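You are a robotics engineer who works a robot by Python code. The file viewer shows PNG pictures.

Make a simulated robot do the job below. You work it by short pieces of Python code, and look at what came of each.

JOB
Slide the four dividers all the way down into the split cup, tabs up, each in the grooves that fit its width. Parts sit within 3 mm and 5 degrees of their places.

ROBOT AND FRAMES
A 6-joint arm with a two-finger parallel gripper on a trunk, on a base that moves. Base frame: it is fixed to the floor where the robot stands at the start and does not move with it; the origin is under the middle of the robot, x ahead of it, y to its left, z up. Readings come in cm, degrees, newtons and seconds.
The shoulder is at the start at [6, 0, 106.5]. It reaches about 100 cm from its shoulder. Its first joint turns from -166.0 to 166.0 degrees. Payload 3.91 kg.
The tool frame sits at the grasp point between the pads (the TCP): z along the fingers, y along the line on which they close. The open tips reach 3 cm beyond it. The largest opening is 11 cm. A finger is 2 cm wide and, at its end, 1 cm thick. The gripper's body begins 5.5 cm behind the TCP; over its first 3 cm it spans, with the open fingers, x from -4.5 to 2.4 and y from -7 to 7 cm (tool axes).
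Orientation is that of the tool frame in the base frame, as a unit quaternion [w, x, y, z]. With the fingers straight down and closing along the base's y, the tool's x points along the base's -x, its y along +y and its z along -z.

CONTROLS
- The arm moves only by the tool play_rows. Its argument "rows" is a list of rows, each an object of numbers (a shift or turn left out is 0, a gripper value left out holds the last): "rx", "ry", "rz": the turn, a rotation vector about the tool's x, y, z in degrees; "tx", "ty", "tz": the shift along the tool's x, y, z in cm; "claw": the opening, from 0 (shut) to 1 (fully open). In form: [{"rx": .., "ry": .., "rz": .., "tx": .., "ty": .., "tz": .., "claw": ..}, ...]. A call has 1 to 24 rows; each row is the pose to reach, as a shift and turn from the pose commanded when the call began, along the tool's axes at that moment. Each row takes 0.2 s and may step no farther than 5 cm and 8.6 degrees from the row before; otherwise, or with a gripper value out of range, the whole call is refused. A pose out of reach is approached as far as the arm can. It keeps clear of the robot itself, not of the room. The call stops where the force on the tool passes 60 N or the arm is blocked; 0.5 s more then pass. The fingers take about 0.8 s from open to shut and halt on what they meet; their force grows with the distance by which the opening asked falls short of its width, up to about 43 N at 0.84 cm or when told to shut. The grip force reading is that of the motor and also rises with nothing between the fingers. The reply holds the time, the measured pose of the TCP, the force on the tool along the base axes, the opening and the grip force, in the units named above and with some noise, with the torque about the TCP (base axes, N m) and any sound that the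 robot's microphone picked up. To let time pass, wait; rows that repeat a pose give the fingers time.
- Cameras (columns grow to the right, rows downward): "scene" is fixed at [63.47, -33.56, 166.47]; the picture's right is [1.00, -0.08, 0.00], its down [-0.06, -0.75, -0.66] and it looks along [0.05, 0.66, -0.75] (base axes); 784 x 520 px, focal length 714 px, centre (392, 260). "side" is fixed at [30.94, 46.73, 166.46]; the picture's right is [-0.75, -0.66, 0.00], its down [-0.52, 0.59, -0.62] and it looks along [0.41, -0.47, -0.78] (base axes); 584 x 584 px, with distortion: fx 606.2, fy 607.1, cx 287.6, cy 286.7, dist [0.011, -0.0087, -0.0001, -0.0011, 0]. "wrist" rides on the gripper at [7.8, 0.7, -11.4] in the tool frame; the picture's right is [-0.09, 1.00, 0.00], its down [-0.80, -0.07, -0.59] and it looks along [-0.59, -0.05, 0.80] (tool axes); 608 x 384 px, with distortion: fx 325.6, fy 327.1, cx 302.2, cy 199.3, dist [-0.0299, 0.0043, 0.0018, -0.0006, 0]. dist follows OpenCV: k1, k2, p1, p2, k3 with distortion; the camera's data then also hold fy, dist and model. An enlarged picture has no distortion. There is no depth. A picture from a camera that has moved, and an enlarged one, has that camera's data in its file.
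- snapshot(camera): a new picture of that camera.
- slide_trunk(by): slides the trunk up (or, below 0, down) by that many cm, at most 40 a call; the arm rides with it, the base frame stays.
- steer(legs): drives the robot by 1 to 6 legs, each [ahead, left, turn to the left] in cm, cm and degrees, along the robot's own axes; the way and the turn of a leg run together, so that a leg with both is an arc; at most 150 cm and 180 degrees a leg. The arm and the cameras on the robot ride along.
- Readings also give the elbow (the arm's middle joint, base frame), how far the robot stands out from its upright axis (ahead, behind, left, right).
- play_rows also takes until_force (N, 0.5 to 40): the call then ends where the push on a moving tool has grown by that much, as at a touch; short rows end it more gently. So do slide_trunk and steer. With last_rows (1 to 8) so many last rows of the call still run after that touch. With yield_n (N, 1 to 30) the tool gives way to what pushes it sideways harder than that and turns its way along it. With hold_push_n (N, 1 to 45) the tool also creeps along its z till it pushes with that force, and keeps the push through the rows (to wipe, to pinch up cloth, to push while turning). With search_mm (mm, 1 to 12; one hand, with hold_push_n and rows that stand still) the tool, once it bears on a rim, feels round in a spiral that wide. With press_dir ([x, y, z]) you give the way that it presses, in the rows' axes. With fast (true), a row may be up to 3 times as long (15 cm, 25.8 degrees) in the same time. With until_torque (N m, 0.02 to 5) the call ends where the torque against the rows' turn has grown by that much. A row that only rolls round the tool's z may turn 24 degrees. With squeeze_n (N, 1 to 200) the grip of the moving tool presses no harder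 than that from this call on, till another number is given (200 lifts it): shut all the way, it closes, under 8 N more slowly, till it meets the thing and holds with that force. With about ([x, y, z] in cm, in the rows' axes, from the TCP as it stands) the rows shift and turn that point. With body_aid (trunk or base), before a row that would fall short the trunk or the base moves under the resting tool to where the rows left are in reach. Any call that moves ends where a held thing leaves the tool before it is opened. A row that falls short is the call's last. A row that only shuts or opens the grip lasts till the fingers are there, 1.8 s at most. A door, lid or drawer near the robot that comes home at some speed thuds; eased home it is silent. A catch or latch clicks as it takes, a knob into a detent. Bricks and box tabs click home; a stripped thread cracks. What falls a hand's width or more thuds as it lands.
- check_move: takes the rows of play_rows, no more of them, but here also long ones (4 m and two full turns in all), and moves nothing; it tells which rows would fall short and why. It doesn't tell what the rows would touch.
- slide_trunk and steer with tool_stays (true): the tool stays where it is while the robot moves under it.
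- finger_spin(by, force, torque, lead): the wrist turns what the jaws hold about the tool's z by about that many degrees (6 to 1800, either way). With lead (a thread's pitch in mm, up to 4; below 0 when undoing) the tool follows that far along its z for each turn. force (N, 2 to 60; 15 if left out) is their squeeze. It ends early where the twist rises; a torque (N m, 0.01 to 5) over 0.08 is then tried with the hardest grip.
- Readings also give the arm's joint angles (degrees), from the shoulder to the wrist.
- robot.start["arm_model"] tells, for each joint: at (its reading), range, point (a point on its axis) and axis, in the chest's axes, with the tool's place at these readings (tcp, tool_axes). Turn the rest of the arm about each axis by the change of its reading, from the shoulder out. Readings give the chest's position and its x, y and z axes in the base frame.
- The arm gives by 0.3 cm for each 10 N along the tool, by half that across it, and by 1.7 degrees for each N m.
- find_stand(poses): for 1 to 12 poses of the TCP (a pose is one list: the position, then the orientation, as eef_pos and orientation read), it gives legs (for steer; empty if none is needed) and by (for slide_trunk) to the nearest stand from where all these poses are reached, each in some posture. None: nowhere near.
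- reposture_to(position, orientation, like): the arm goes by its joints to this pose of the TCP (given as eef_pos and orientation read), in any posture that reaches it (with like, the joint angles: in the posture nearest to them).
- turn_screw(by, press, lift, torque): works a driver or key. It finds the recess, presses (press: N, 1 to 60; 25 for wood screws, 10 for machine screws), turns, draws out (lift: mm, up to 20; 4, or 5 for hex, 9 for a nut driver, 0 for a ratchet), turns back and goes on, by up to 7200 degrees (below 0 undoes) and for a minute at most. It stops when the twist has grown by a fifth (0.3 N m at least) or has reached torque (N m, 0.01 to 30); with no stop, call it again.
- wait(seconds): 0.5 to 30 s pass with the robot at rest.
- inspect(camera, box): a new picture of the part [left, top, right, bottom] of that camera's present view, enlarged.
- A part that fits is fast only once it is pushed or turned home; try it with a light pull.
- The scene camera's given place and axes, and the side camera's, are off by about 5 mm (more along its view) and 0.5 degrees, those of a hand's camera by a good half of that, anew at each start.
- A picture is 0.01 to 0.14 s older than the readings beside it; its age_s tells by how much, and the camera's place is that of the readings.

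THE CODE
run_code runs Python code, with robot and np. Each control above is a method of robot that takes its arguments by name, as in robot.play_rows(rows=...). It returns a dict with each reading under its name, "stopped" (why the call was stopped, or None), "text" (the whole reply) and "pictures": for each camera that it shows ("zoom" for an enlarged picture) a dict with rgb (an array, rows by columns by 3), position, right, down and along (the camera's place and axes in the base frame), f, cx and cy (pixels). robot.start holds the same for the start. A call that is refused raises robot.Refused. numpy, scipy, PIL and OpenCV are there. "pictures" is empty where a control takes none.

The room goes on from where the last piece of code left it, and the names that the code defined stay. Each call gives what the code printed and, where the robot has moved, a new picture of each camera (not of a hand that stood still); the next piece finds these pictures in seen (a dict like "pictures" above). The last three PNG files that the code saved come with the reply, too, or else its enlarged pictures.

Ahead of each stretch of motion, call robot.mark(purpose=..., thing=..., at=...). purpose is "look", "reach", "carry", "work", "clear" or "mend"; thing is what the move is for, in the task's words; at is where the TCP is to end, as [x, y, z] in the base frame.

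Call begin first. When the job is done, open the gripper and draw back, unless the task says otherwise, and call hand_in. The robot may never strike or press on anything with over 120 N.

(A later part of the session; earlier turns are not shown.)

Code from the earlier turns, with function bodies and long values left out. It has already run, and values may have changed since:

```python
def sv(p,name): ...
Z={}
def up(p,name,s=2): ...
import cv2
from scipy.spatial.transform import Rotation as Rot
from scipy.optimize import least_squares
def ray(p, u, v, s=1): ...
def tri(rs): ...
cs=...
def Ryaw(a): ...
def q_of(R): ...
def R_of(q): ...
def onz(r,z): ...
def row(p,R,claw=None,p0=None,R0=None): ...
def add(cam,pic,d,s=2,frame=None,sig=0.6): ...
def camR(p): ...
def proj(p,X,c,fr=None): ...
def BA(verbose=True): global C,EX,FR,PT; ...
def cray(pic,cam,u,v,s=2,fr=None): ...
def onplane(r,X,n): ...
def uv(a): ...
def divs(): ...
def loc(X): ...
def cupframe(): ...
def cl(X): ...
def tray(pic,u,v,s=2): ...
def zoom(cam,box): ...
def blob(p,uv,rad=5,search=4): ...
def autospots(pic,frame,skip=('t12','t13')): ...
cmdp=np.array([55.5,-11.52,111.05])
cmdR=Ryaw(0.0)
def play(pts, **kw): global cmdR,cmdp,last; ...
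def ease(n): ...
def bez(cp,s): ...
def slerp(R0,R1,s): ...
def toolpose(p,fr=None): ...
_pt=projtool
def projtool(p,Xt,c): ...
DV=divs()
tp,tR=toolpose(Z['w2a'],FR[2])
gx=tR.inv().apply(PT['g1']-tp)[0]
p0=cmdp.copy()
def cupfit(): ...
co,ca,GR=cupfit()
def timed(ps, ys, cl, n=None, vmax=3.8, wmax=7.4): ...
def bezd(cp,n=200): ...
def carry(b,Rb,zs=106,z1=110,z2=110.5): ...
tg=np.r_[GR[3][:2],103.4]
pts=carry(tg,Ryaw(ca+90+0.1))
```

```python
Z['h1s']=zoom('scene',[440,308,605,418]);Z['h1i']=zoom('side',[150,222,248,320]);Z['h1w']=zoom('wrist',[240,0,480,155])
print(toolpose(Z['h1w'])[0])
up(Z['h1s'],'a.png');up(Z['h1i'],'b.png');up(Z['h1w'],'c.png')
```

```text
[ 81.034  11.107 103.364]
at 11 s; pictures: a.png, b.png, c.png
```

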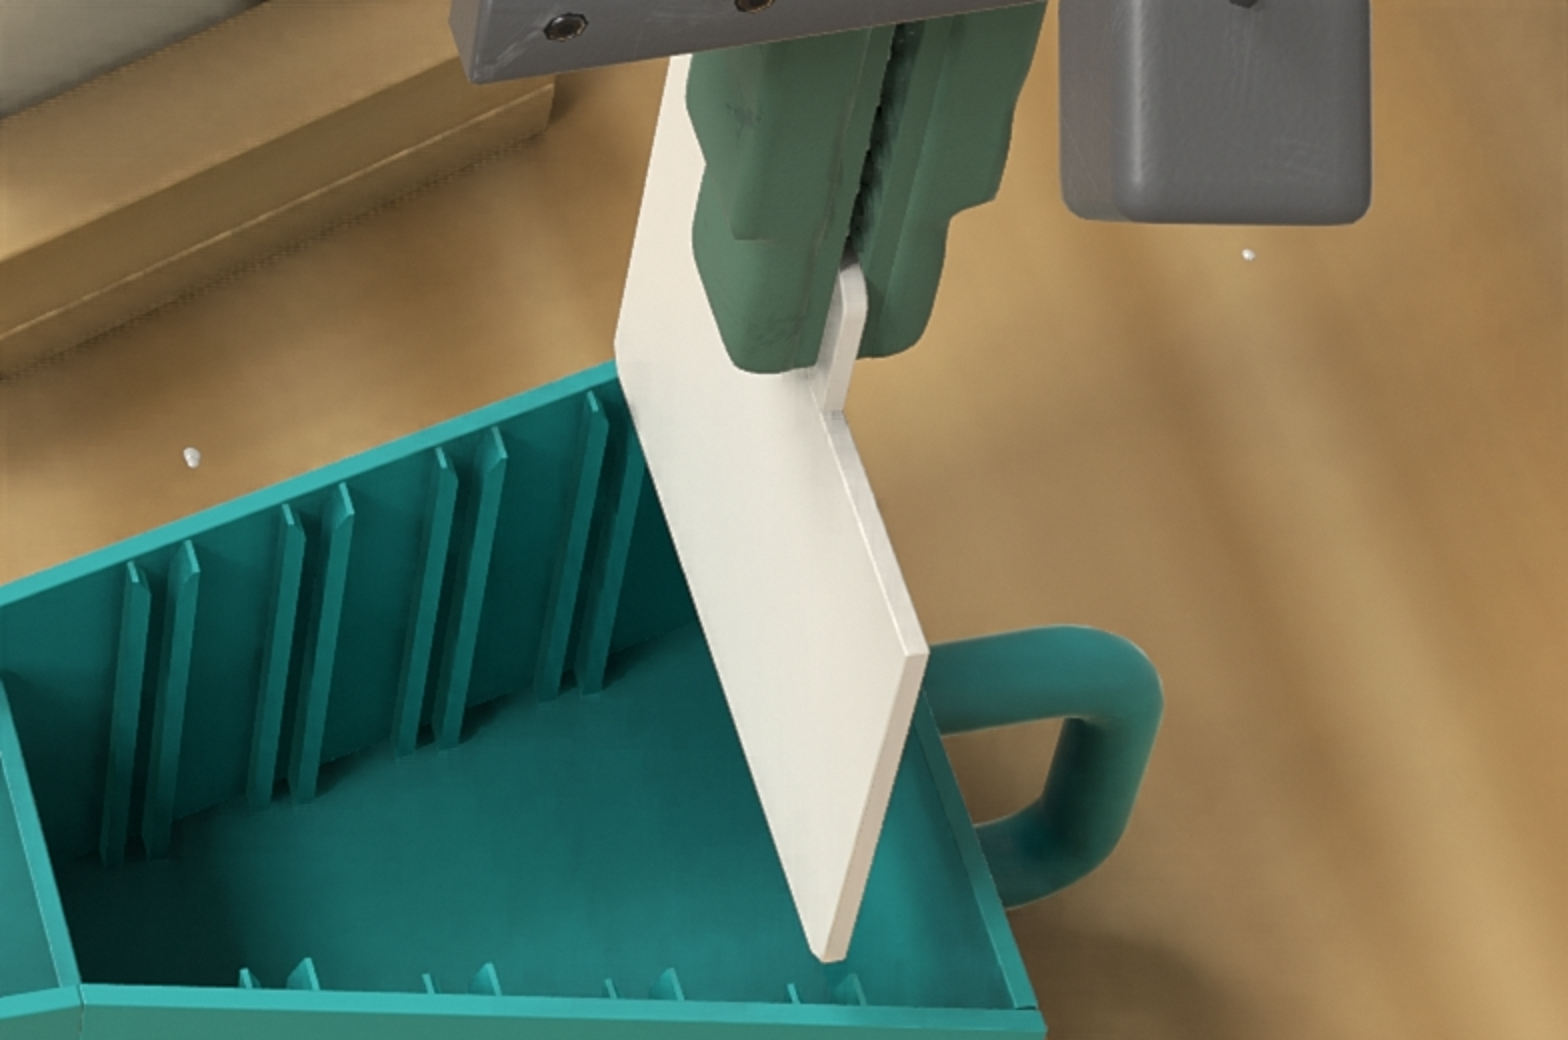

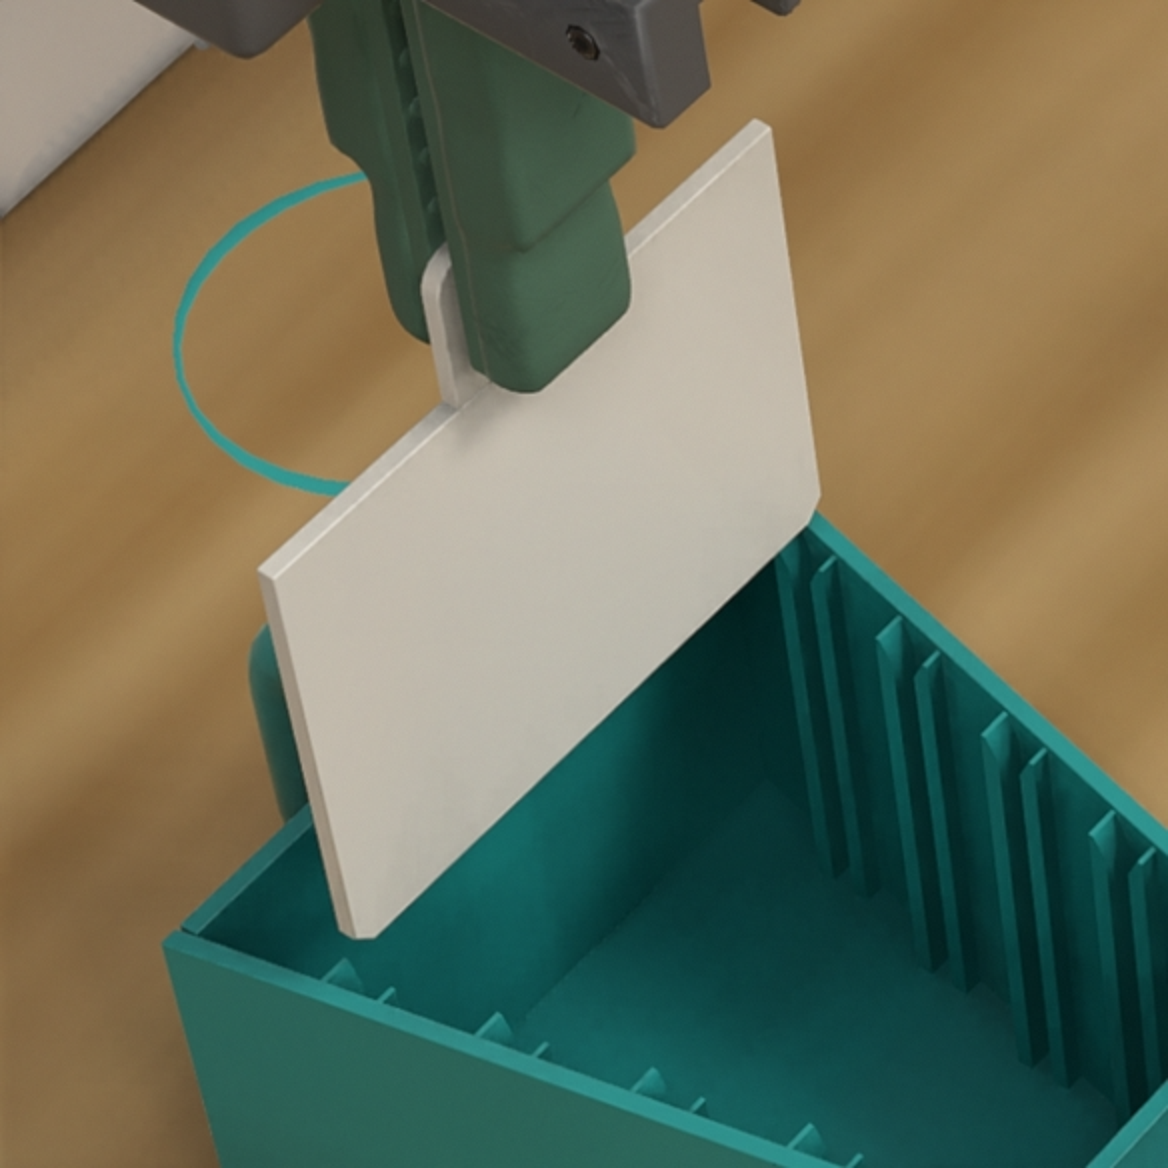

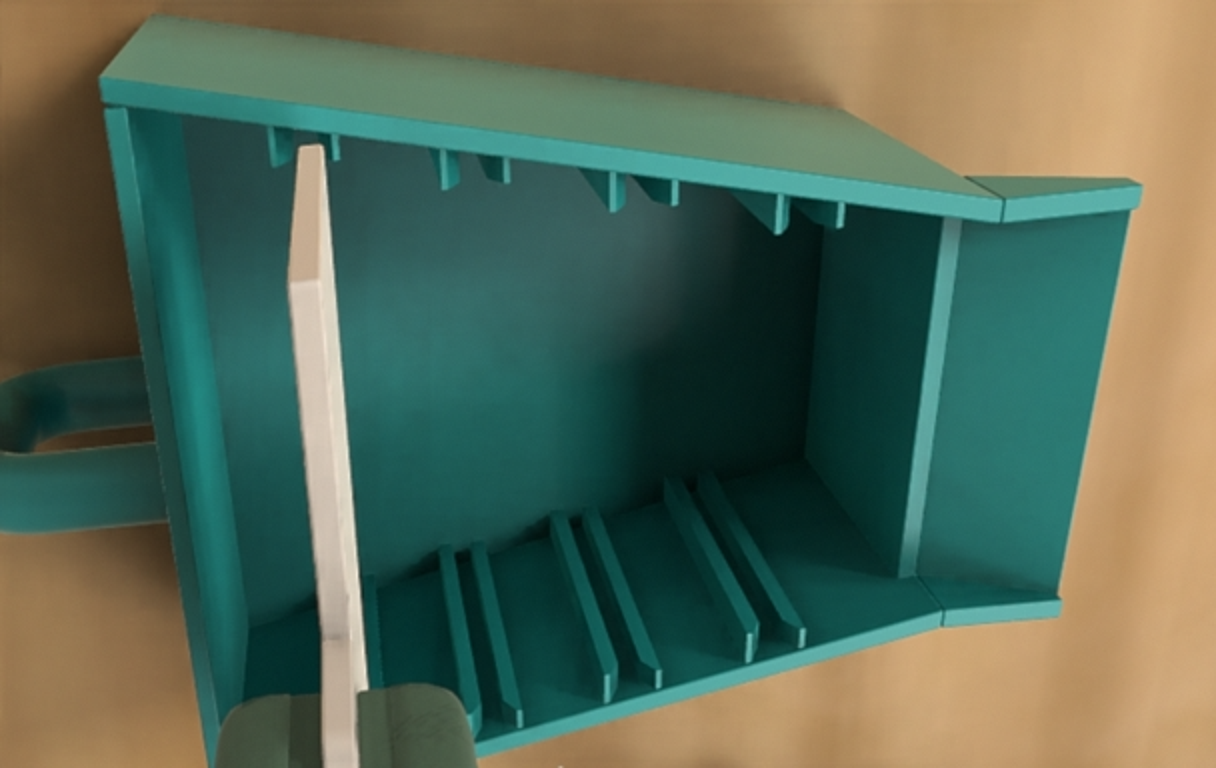

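```python
add('wrist','h1w',{'B':(100,76),'C':(1003,198),'D':(943,626),'F':(1141,184),'E':(1060,616),'m8':(273,165),'m7':(338,159),'m6':(444,189),'m5':(507,182),'m4':(614,211),'m3':(675,205),'m2':(779,233),'m1':(841,227),'p1':(803,628),'p2':(750,634),'p3':(660,670),'p4':(608,675),'p5':(520,710)},frame=3,sig=1.0)
BA(); DV=divs(); co,ca,GR=cupfit(); print(co,ca,GR)
def fitdiv(obs,W,g,fr=None,free=False):
    # obs: list of (pic,cam,(su,sv,level),(u,v)); level 0 top,1 chamfer top,2 bottom
    ce,cn=uv(ca); B=np.array([ce,cn,[0,0,1]]).T
    def pt(x,k):
        su,sv,l=k; H,ch,th=(x[6:9] if free else DIM)
        L=np.array([su*th/2,sv*(W/2-(ch if l==2 else 0)),[H,ch,0][l]])
        return g+B@(x[:3]+Rot.from_rotvec(x[3:6],degrees=True).apply(L))
    def res(x): return np.concatenate([proj(Z[p],pt(x,k),C[c],fr if c=='wrist' else None)-np.array(q)/2 for p,c,k,q in obs])
    s=least_squares(res,[0,0,1,0,0,0]+([7.4,.2,.28] if free else []),loss='soft_l1')
    print('bottom centre (axis,width,up)',s.x[:3],'rot',s.x[3:6],s.x[6:],'rms',np.sqrt((s.fun**2).mean()),'max',np.abs(s.fun).max())
    return s.x
ob=[('h1s','scene',k,q) for k,q in [((-1,-1,0),(906,656)),((1,-1,0),(928,653)),((-1,-1,1),(823,962)),((1,-1,1),(845,959)),((-1,-1,2),(812,951)),((-1,1,1),(614,343)),((-1,1,2),(618,372))]]
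ob+=[('h1i','side',k,q) for k,q in [((-1,-1,0),(770,128)),((1,-1,0),(755,119)),((-1,1,0),(273,579)),((1,1,0),(258,570)),((-1,-1,1),(821,494)),((-1,-1,2),(808,523)),((-1,1,1),(356,939)),((1,1,1),(341,931)),((-1,1,2),(373,938))]]
x=fitdiv(ob,DV[2][1],GR[3],free=True)
ob+=[('h1w','wrist',k,q) for k,q in [((-1,-1,0),(318,280)),((1,-1,0),(289,282)),((-1,-1,1),(323,145)),((1,-1,1),(300,147))]]
x=fitdiv(ob,DV[2][1],GR[3],fr=FR[3],free=True); DIM=x[6:9]
tp,tR=toolpose(Z['h1w'],FR[3]); print(tp,(tR*cmdR.inv()).as_rotvec(degrees=True))
ce,cn=uv(ca)
for q in [(553,515),(569,512),(583,511),(596,508),(440,548),(453,545),(471,544),(484,541)]: print((onz(cray('h1w','wrist',*q,fr=FR[3]),PT['C0'][2]+0.3)-co)@ce)
print([(g-co)@ce for g in GR],[(g-co)@cn for g in GR])
```

```text
cost 22.27409047629628 414
{'scene': array([-0.248, -0.047, -0.116, -0.128, -0.502,  0.362]), 'side': array([-0.427,  0.072, -0.035,  0.188, -0.025,  0.01 ]), 'wrist': array([-0.254, -0.224,  0.239, -0.152, -0.239,  0.18 ])} [0.963 2.97 ] {0: array([ 0.011, -0.022,  0.037, -0.028, -0.064, -0.022]), 1: array([ 0.015,  0.02 , -0.019, -0.004, -0.036, -0.049]), 2: array([-0.02 ,  0.017, -0.004,  0.017,  0.051,  0.109]), 3: array([-0.006, -0.022, -0.013, -0.044,  0.015, -0.04 ])}
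sc_rack2 rms 0.12 max 0.26 1m
si_rack2 rms 0.2 max 0.51 0m
sc_cup2 rms 0.33 max 1.21 C
si_cup2 rms 0.31 max 0.79 E
si_sp rms 0.09 max 0.18 t1
w0a rms 0.1 max 0.18 t3
w0b rms 0.07 max 0.14 t9
sc_sp rms 0.26 max 0.55 t13
si_sp2 rms 0.23 max 0.47 t12
si_rack rms 0.22 max 0.36 t17
w1a rms 0.12 max 0.28 t4
w1b rms 0.21 max 0.56 t13
w1c rms 0.09 max 0.16 t19
si_sp3 rms 0.1 max 0.25 t19
w2a rms 0.22 max 0.47 0m
w2e rms 0.21 max 0.42 0p
w2c rms 0.02 max 0.03 g1
sc_g2 rms 0.09 max 0.14 g3
w2b rms 0.36 max 0.51 g3
h1w rms 0.39 max 1.24 C
f [-0.702  0.07 ]
f [0.387 0.357]
f [-1.036 -0.208]
f [-0.546 -0.256]
sd 0m [0.046 0.045 0.118] table z 83.95032974178658
[72.018 10.24  91.717] 5.686726222516043 [array([74.507, 10.489, 91.627]), array([76.695, 10.711, 91.63 ]), array([78.883, 10.923, 91.635]), array([81.08 , 11.139, 91.633])]
bottom centre (axis,width,up) [-0.116 -0.042  0.871] rot [ 0.302  0.227 -0.297] [7.36  0.289 0.258] rms 0.4032576976146488 max 0.9909716281230203
bottom centre (axis,width,up) [-0.113 -0.04   0.87 ] rot [ 0.282  0.29  -0.247] [7.357 0.289 0.262] rms 0.5235541955468435 max 1.1276937122062236
[ 81.031  11.077 103.345] [-0.015  0.083 -0.278]
5.080383009484338
4.768573101549727
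4.4962495750965035
4.243856521209442
7.315471418858781
7.056185123595719
6.700733899775234
6.442558141610913
[np.float64(2.5023886434461984), np.float64(4.700806208161075), np.float64(6.898923335329274), np.float64(9.107243066672876)] [np.float64(0.0015999500396436822), np.float64(0.005404424574602577), np.float64(-0.0005862963839249726), np.float64(-0.003064917224488596)]
at 11 s; pictures: none, as the robot has not moved
```

```python
def resync():
    global cmdp
    p=robot.snapshot(camera='wrist')['pictures']['wrist']; tp,_=toolpose(p); print('tool',tp,'cmd',cmdp); return tp
def insert(x,g,name,over=0.15,F=6):
    global cmdp,cmdR
    ce,cn=uv(ca); B=np.array([ce,cn,[0,0,1]]).T
    dR=Rot.from_rotvec(-B@x[3:6],degrees=True); lever=np.array([0,0,10.85])
    sh=-(B@np.r_[x[:2],0])+(dR.apply(lever)-lever); sh[2]=0
    depth=g[2]+x[2]-(PT['C0'][2]+0.3); R1=dR*cmdR; p0=cmdp+sh
    ds=[0.25]+list(np.linspace(0.65,depth-0.55,int(np.ceil((depth-1.2)/0.5))+1))+[depth-0.27,depth-0.08,depth+0.05,depth+over]
    pts=[(p0-[0,0,d],R1,None) for d in ds]; print('shift',sh,'depth',depth,len(pts))
    robot.mark(purpose='work',thing=name,at=[*map(float,p0-[0,0,depth])])
    r=play(pts,until_force=F); print(r['text'])
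    if r['stopped']:
        cmdR=R1; cmdp=np.r_[p0[:2],resync()[2]+0.04]
    else: resync()
    return r
r=insert(x,GR[3],'widest divider')
Z['i1s']=zoom('scene',[410,325,590,445]);Z['i1i']=zoom('side',[155,235,275,355])
up(Z['i1s'],'a.png');up(Z['i1i'],'b.png')
```

```text
shift [0.048 0.098 0.   ] depth 8.235753924845767 21
stopped stopped in row 21: the force on the tool changed by as much as was asked; the commanded pose now lies on the row's line, as far along as the tool got | cmd [ 81.083  11.113 103.4  ] | eef [81.13, 11.07, 95.22] rot err [-0.146 -0.332  0.091] | F [0.6, 0.0, 1.3] T [-0.01, 0.04, 0.0] open 0.17 43.3 t 16.4
time_s: 16.4
eef_pos: [81.13, 11.07, 95.22]
orientation: [-0.001, 0.742, -0.67, 0.003]
force: [0.6, 0.0, 1.3]
wrist_torque: [-0.01, 0.04, 0.0]
opening: 0.17
gripper_force: 43.3
joint angles: [-15.9, 55.2, 0.0, 58.7, -0.2, 65.7, -79.9]
elbow: [49.04, 8.74, 135.16]
joints allow a turn about the tool's z of: [250.0, -90.0]
trunk travel left (down, up): [-48.0, 6.0]
robot x, y, heading: [12.27, 0.01, -0.2]
stands out: [74.8, 28.0, 28.0, 28.0]
chest position: [12.24, 0.09, 106.4]
chest axes: [[1.0, -0.001, -0.0018], [0.001, 1.0, -0.0006], [0.0018, 0.0006, 1.0]]
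stopped in row 21: the force on the tool changed by as much as was asked; the commanded pose now lies on the row's line, as far along as the tool got
tool [81.114 11.126 95.16 ] cmd [ 81.083  11.113 103.4  ]
at 16 s; pictures: scene, wrist, side, a.png, b.png
```

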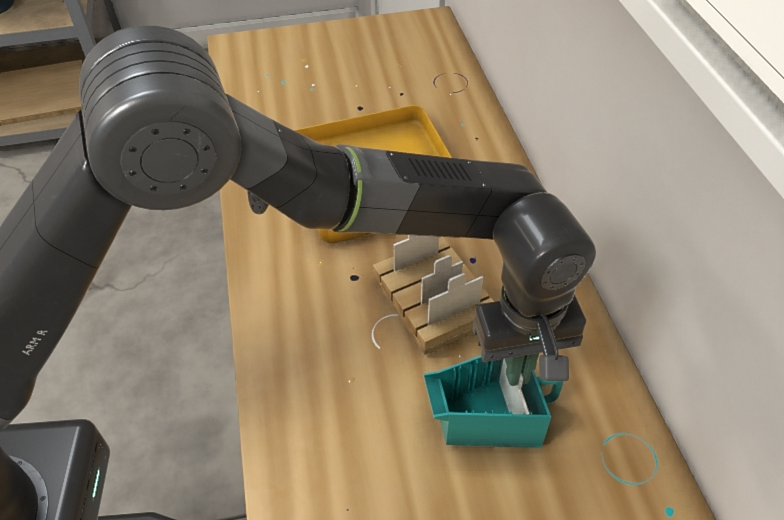

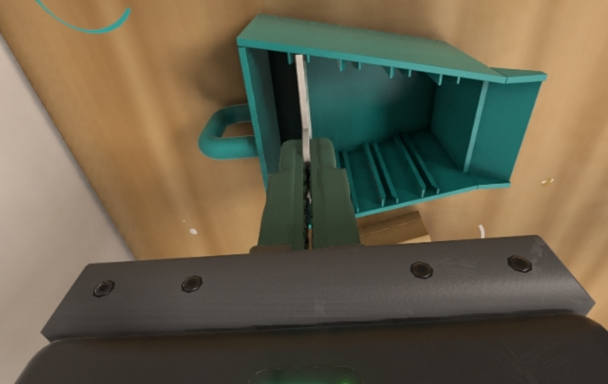

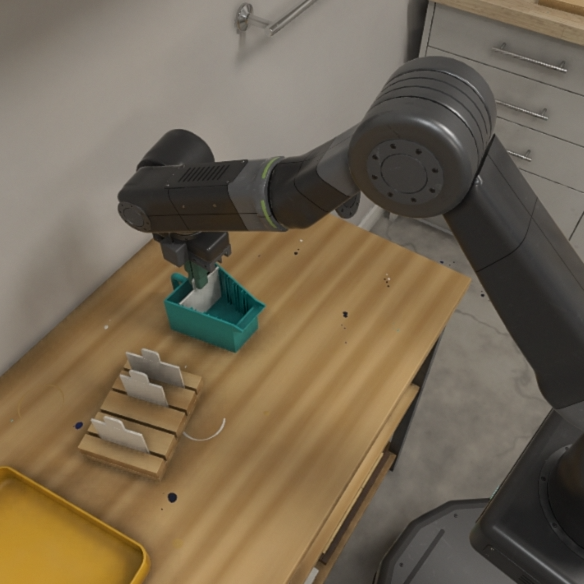

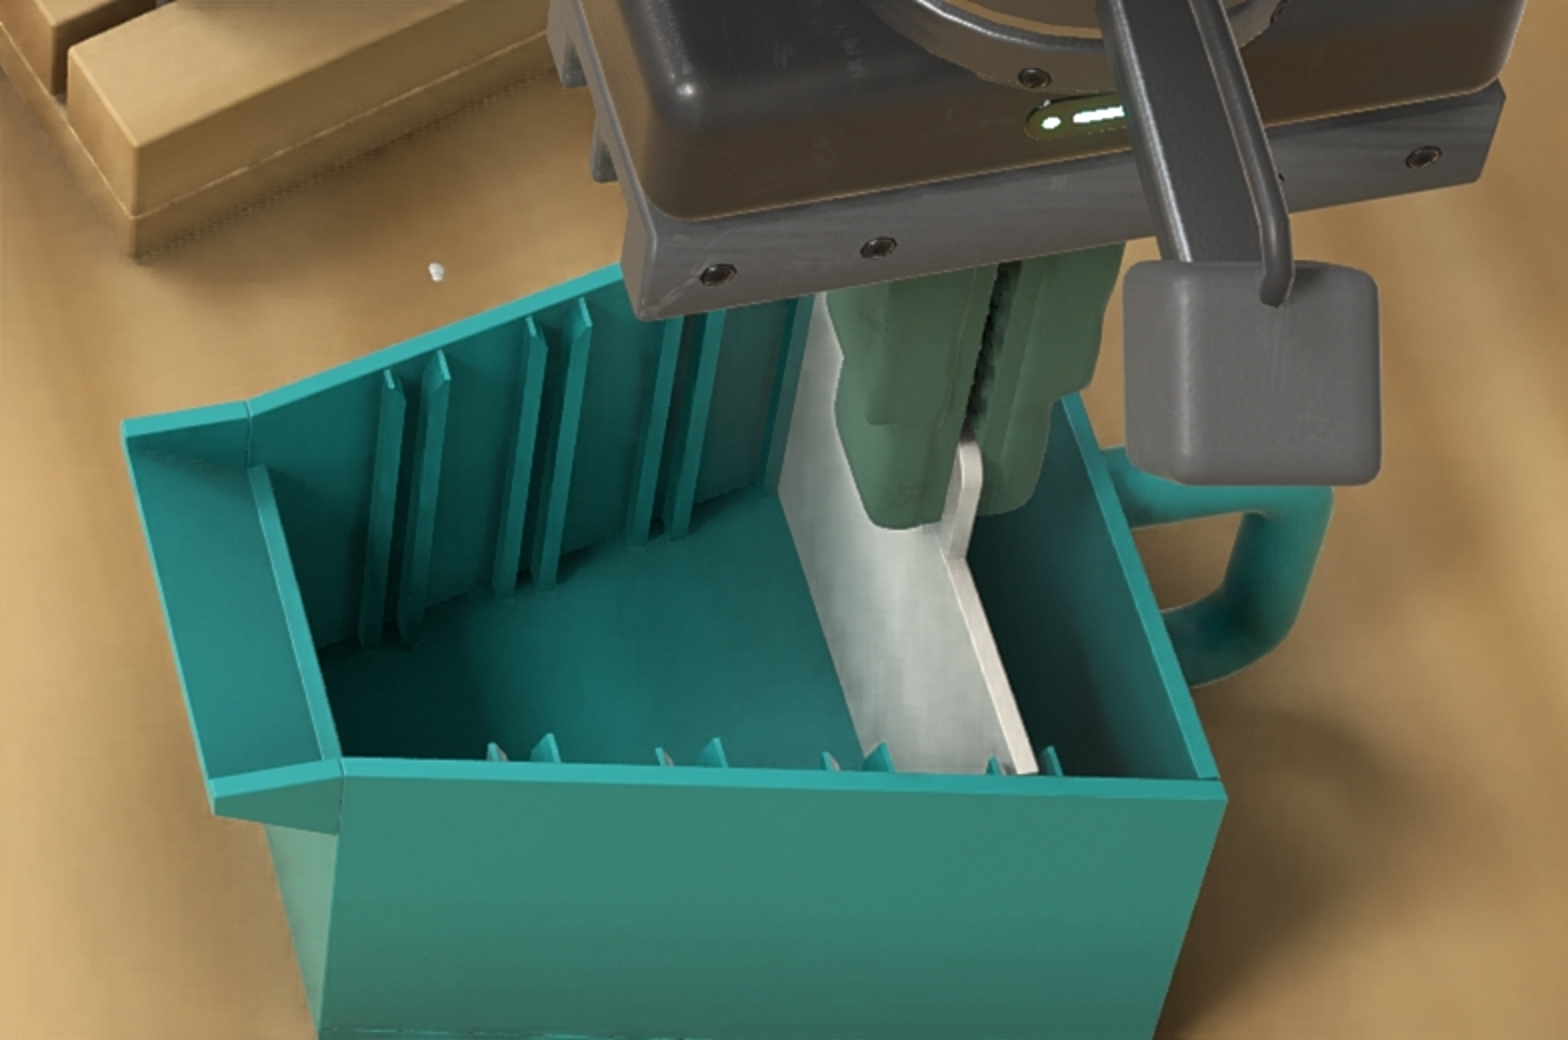

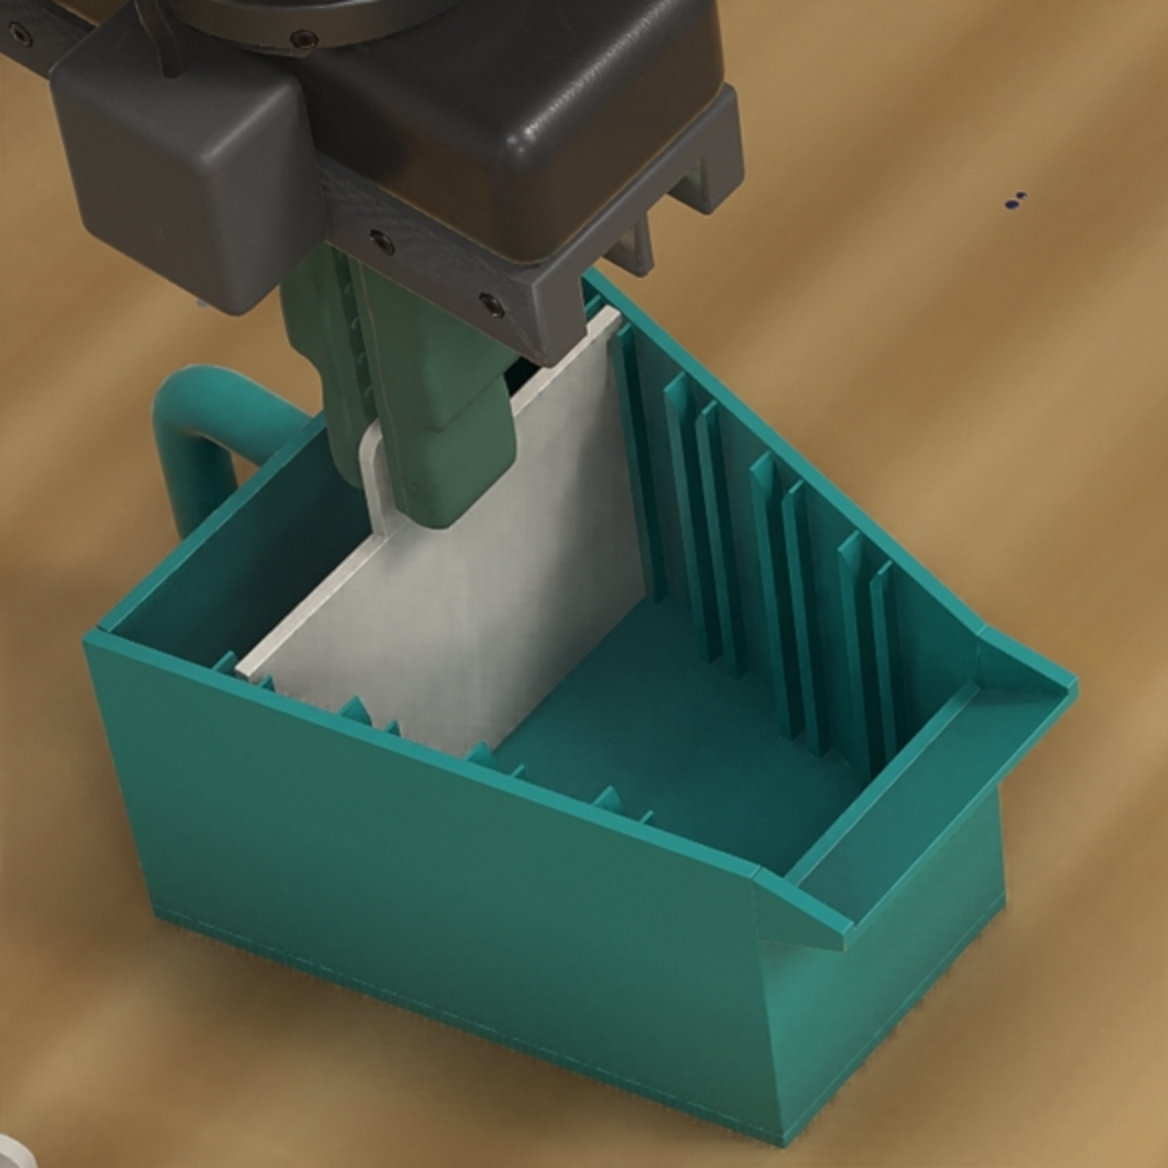

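```python
def release_and_reach(i,prev,name):
    a=cmdp.copy()
    robot.mark(purpose='clear',thing=prev,at=[*map(float,a)])
    play([(a,cmdR,0.12)])
    tg=np.r_[DV[i][0][:2]+np.array([-0.02,0.0]),99.0]
    pts=carry(tg,Ryaw(23.45),zs=98.0,z1=101.0,z2=102.0); n=len(pts)
    pts=[(p,R,0.12 if j<n//2 else 0.17) for j,(p,R,_) in enumerate(pts)]
    print(np.array([p for p,_,_ in pts]).round(1).tolist())
    robot.mark(purpose='reach',thing=name,at=[*map(float,tg[:2]),96.1])
    r=play(pts)
    k='g%d'%i; Z[k]=zoom('wrist',[150,0,470,202]); up(Z[k],'a.png'); print(toolpose(Z[k])[0])
    for kk in ['0m','0p','1m','1p','3m','3p','t17']: print(kk,2*proj(Z[k],PT[kk],C['wrist']))
release_and_reach(0,'widest divider','second widest divider')
```

```text
stopped None | cmd [81.132 11.212 95.2  ] | eef [81.16, 11.04, 95.34] rot err [ 0.022  0.062 -0.156] | F [0.7, 0.3, 0.8] T [0.0, -0.01, 0.01] open 1.29 0.0 t 17.1
[[81.1, 11.2, 95.7], [81.1, 11.2, 97.2], [80.9, 11.7, 99.0], [80.4, 13.1, 99.7], [79.9, 14.4, 100.1], [79.4, 15.7, 100.4], [78.9, 17.1, 100.6], [78.4, 18.4, 100.8], [77.9, 19.7, 100.8], [77.4, 21.1, 100.8], [76.9, 22.4, 100.7], [76.3, 23.7, 100.4], [76.0, 24.7, 100.0], [75.8, 25.2, 99.5], [75.7, 25.3, 99.0]]
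stopped None | cmd [75.738 25.311 99.   ] | eef [75.8, 25.2, 98.98] rot err [-0.248  0.066  0.091] | F [1.1, 1.2, 0.1] T [0.02, -0.02, 0.01] open 1.87 0.0 t 20.6
[75.709 25.383 98.877]
0m [566.105 207.688]
0p [610.464 714.744]
1m [834.54  258.045]
1p [820.072 651.93 ]
3m [1387.788  168.038]
3p [1253.165  644.891]
t17 [344.864 254.603]
at 21 s; pictures: scene, wrist, side, a.png
```

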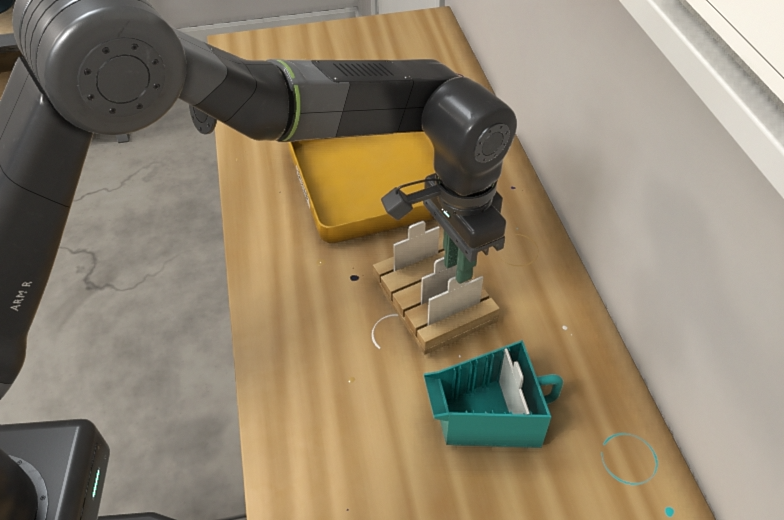

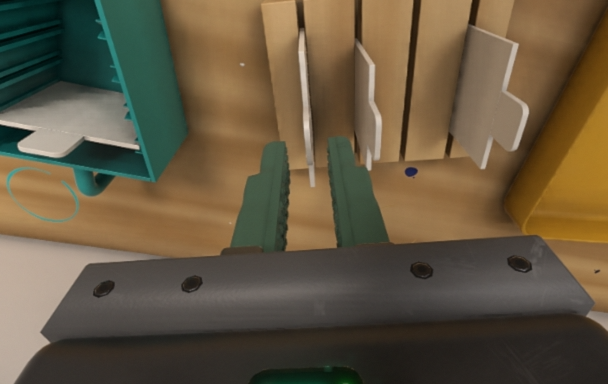

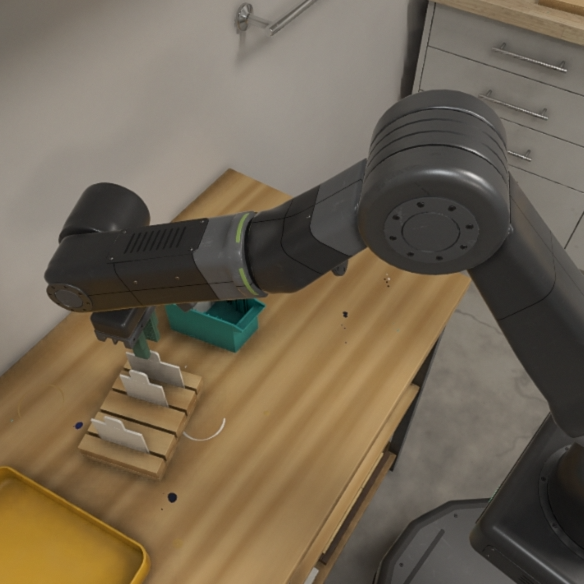

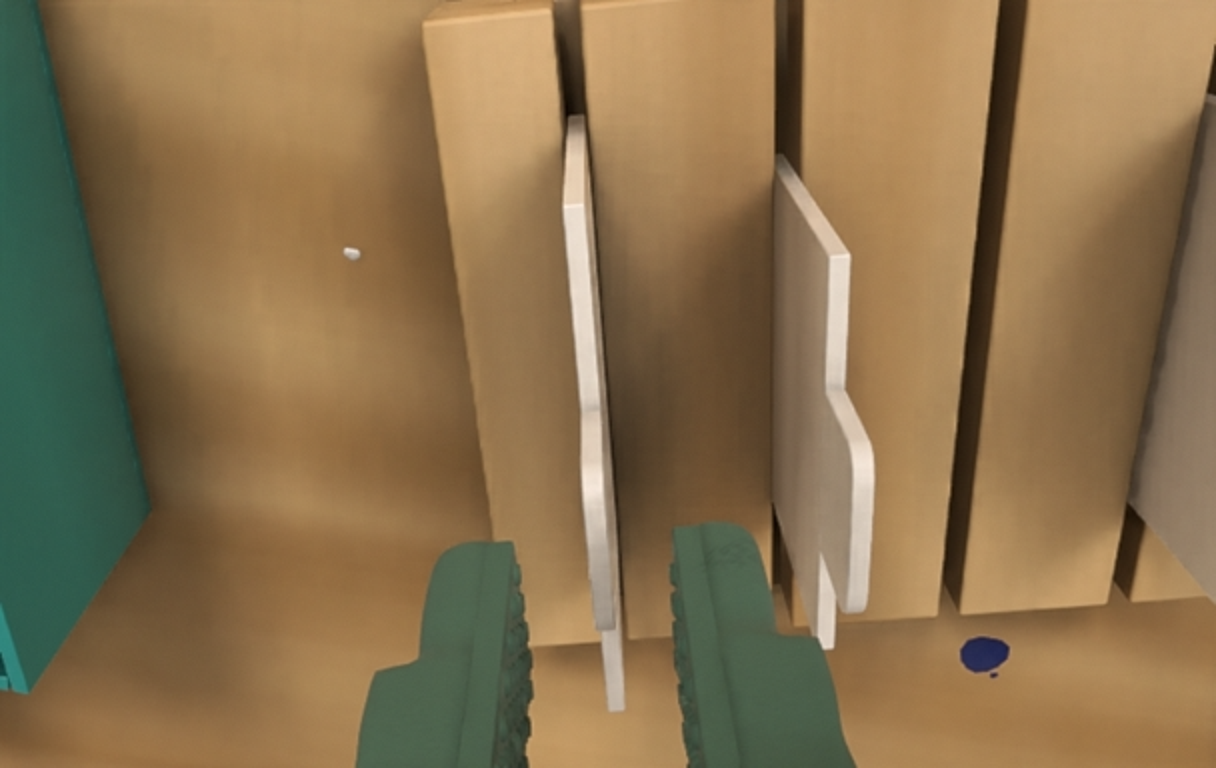

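```python
def pnp(pic,d):
    def res(fr): return np.concatenate([(proj(Z[pic],PT[k],C['wrist'],fr)-np.array(q)/2)/0.4 for k,q in d.items()]+[fr/[.1,.1,.1,.12,.12,.12]])
    s=least_squares(res,np.zeros(6)); print('fr',s.x,'rms',np.sqrt((s.fun[:-6]**2).mean())*0.4); return s.x
def graspcorr(i,d):
    fr=pnp('g%d'%i,d); tp,tR=toolpose(Z['g%d'%i],fr)
    for k in ('m','p'): print(k,tR.inv().apply(PT[str(i)+k]-tp))
    print('rot off',(tR*Ryaw(DV[i][2]).inv()).as_rotvec(degrees=True))
    sh=DV[i][0]+[0,0,3.5]-tp; print('shift',sh); return sh
sh=graspcorr(0,{'0m':(573.5,205),'0p':(616.5,710.5),'1m':(840,255),'1p':(826,648),'t17':(351.5,253.5),'t16':(994,675),'A':(27,693)})
def cupmoved():
    p=zoom('scene',[410,337,578,449]); a=np.asarray(Z['sc_cup2']['rgb']).astype(np.float32); b=np.asarray(p['rgb']).astype(np.float32)
    f=lambda im:((im[...,1]-im[...,0])/(im.sum(2)+1)).astype(np.float32)
    for k in ['A','B','C0','E','F']:
        u,v=(np.array(cs[k])/2).astype(int); h=min(14,v-5,515-v)
        t=f(a)[v-h:v+h,u-14:u+14]; m=cv2.matchTemplate(f(b)[v-h-4:v+h+4,u-18:u+18],t,cv2.TM_CCOEFF_NORMED)
        j,i=np.unravel_index(m.argmax(),m.shape)
        sub=lambda l,c,r:(l-r)/(2*(l-2*c+r))
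        try: print(k,round(i-4+sub(*m[j,i-1:i+2]),2),round(j-4+sub(*m[j-1:j+2,i]),2),round(float(m.max()),3))
        except Exception: print(k,'edge',i-4,j-4,m.max())
    return p
up(cupmoved(),'a.png')
```

```text
fr [ 0.07  -0.079  0.074  0.004  0.074 -0.064] rms 0.4137541408840356
m [4.13  0.049 6.425]
p [-4.146  0.018  6.413]
rot off [-0.171  0.038  0.209]
shift [-0.01   0.015 -2.919]
A 3.47 1.24 0.995
B edge 4 1 0.9978848
C0 3.25 1.05 0.996
E edge 4 1 0.9944395
F edge 4 2 0.9955779
at 21 s; pictures: a.png
```

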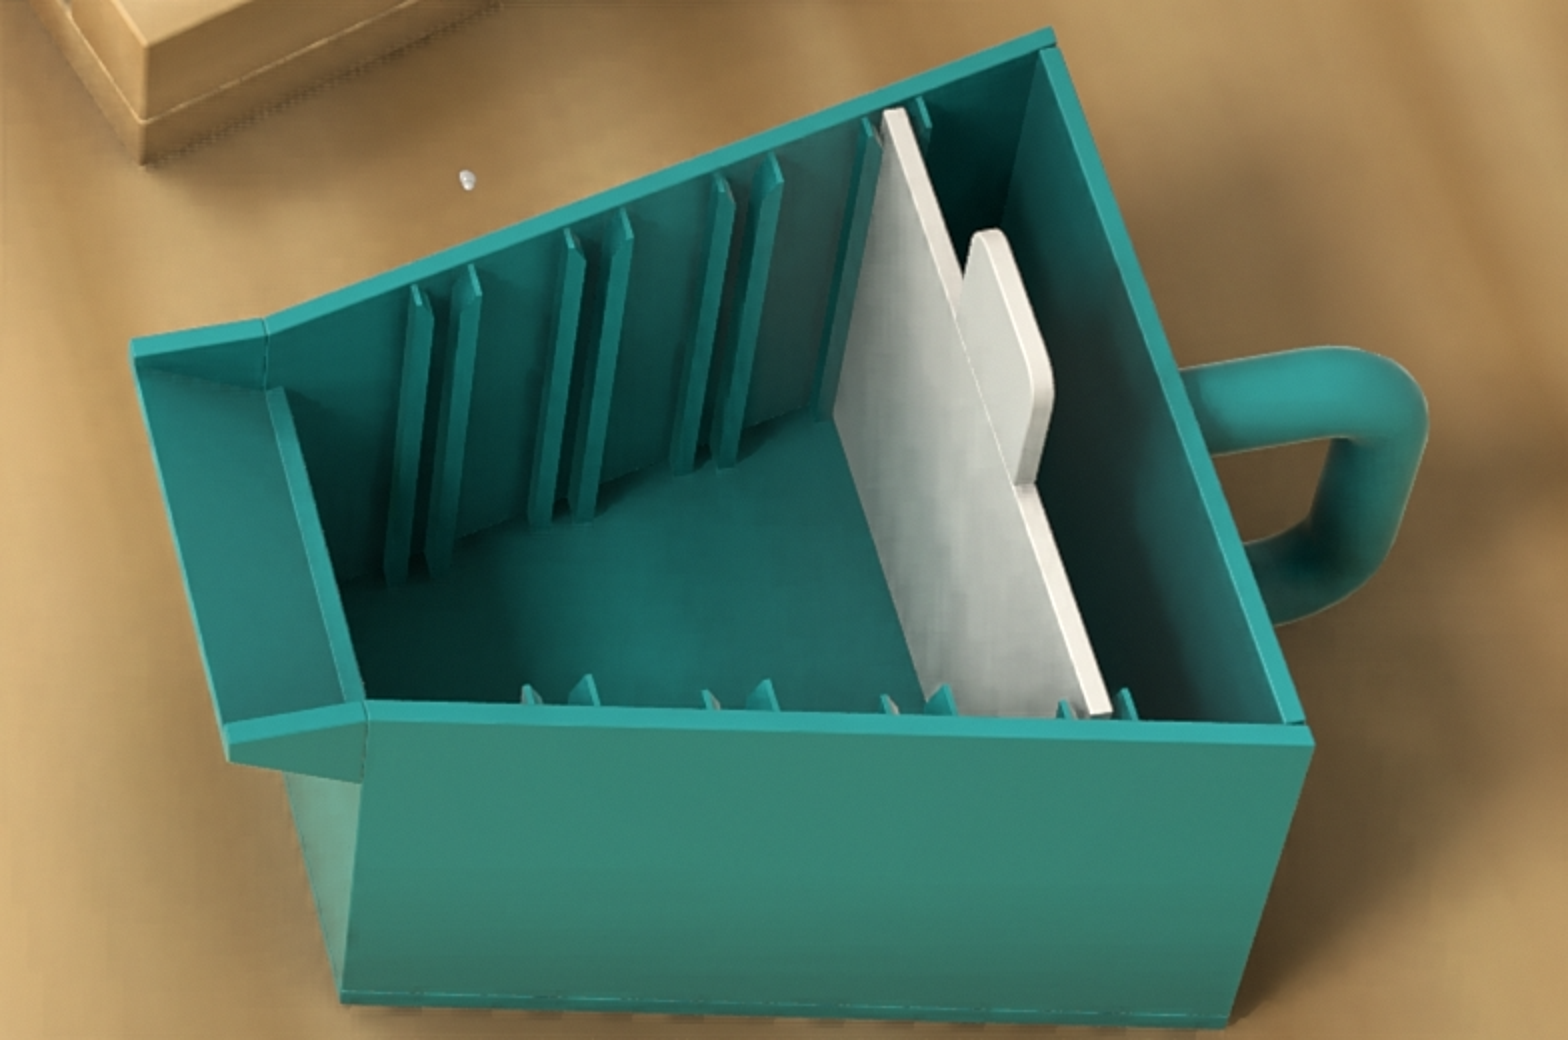

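```python
CUPK=list(cs.keys()); PT0={k:PT[k].copy() for k in CUPK}
def cuptrack(keys=('A','B','C0','E','F')):
    global co,ca,GR
    p=zoom('scene',[410,337,578,449]); a=np.asarray(Z['sc_cup2']['rgb']).astype(np.float32); b=np.asarray(p['rgb']).astype(np.float32)
    f=lambda im:np.pad(((im[...,1]-im[...,0])/(im.sum(2)+1)).astype(np.float32),40,mode='edge')
    A,B_=f(a),f(b); D={}
    for k in keys:
        u,v=(np.array(cs[k])/2).astype(int)+40; h=11; S_=18
        m=cv2.matchTemplate(B_[v-h-S_:v+h+S_,u-h-S_:u+h+S_],A[v-h:v+h,u-h:u+h],cv2.TM_CCOEFF_NORMED)
        j,i=np.unravel_index(m.argmax(),m.shape); sub=lambda l,c,r:(l-r)/(2*(l-2*c+r))
        if m.max()>0.97 and 0<i<2*S_ and 0<j<2*S_: D[k]=np.array([i-S_+sub(*m[j,i-1:i+2]),j-S_+sub(*m[j-1:j+2,i])])
    c=np.mean([PT0[k] for k in 'ABCD'],0)
    mv=lambda x,X: c+Rot.from_euler('z',x[2],degrees=True).apply(X-c)+[x[0],x[1],0]
    s=least_squares(lambda x:np.concatenate([proj(p,mv(x,PT0[k]),C['scene'])-proj(p,PT0[k],C['scene'])-D[k] for k in D]),[0,0,0])
    print('cup moved',s.x,list(D),'max res',np.abs(s.fun).max())
    for k in CUPK: PT[k]=mv(s.x,PT0[k])
    co,ca,GR=cupfit(); return p
cuptrack()
def grasp_and_carry(sh,j,name,dyaw=0.0,off=(0,0,0),rot=(0,0,0),**kw):
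    p0=cmdp.copy(); tg=p0+sh; R1=Rot.from_euler('z',dyaw,degrees=True)*cmdR
    r=play([(p0+(tg-p0)*s,R1,0.17) for s in ease(4)]+[(tg,R1,0.0)])
    assert 0.08<r['opening']<0.4 and not r['stopped']
    tg=np.r_[GR[j][:2],103.3]+off
    pts=carry(tg,Rot.from_rotvec(rot,degrees=True)*Ryaw(ca+90),**kw)
    print(np.array([p for p,_,_ in pts]).round(1).tolist())
    robot.mark(purpose='carry',thing=name,at=[*map(float,tg)])
    r=play(pts)
def hoverpics(t,dx=0):
    Z[t+'s']=zoom('scene',[440-dx*15,308,605-dx*15,418]);Z[t+'i']=zoom('side',[150+dx*10,222+dx*7,248+dx*10,320+dx*7]);Z[t+'w']=zoom('wrist',[240-dx*30,0,480-dx*30,155])
    up(Z[t+'s'],'a.png');up(Z[t+'i'],'b.png');up(Z[t+'w'],'c.png')
grasp_and_carry(sh,2,'second widest divider',dyaw=-0.15,off=(0,0.05,0),rot=(-0.1,-0.1,0.2),zs=101,z1=107,z2=109.5)
hoverpics('h2',1)
```

```text
cup moved [ 0.088 -0.045  0.009] ['A', 'B', 'C0', 'E', 'F'] max res 0.2874944410156104
stopped None | cmd [75.728 25.326 96.081] | eef [75.56, 25.34, 96.22] rot err [-0.112 -0.023 -0.119] | F [-0.3, -0.7, -0.1] T [0.01, -0.01, -0.01] open 0.2 43.6 t 22.5
[[75.7, 25.3, 96.6], [75.7, 25.3, 98.0], [75.7, 25.3, 100.5], [75.9, 24.5, 103.4], [76.2, 23.2, 104.7], [76.5, 21.8, 105.5], [76.8, 20.5, 106.1], [77.1, 19.1, 106.5], [77.4, 17.7, 106.8], [77.7, 16.4, 106.9], [78.0, 15.0, 106.8], [78.4, 13.7, 106.6], [78.7, 12.3, 105.9], [78.9, 11.4, 105.0], [79.0, 11.0, 103.8], [79.0, 10.9, 103.3]]
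stopped None | cmd [ 78.97   10.928 103.3  ] | eef [79.13, 11.02, 103.29] rot err [0.1   0.1   0.019] | F [0.1, -0.7, 0.1] T [0.04, -0.02, 0.03] open 0.2 42.3 t 26.0
at 26 s; pictures: scene, wrist, side, a.png, b.png, c.png
```

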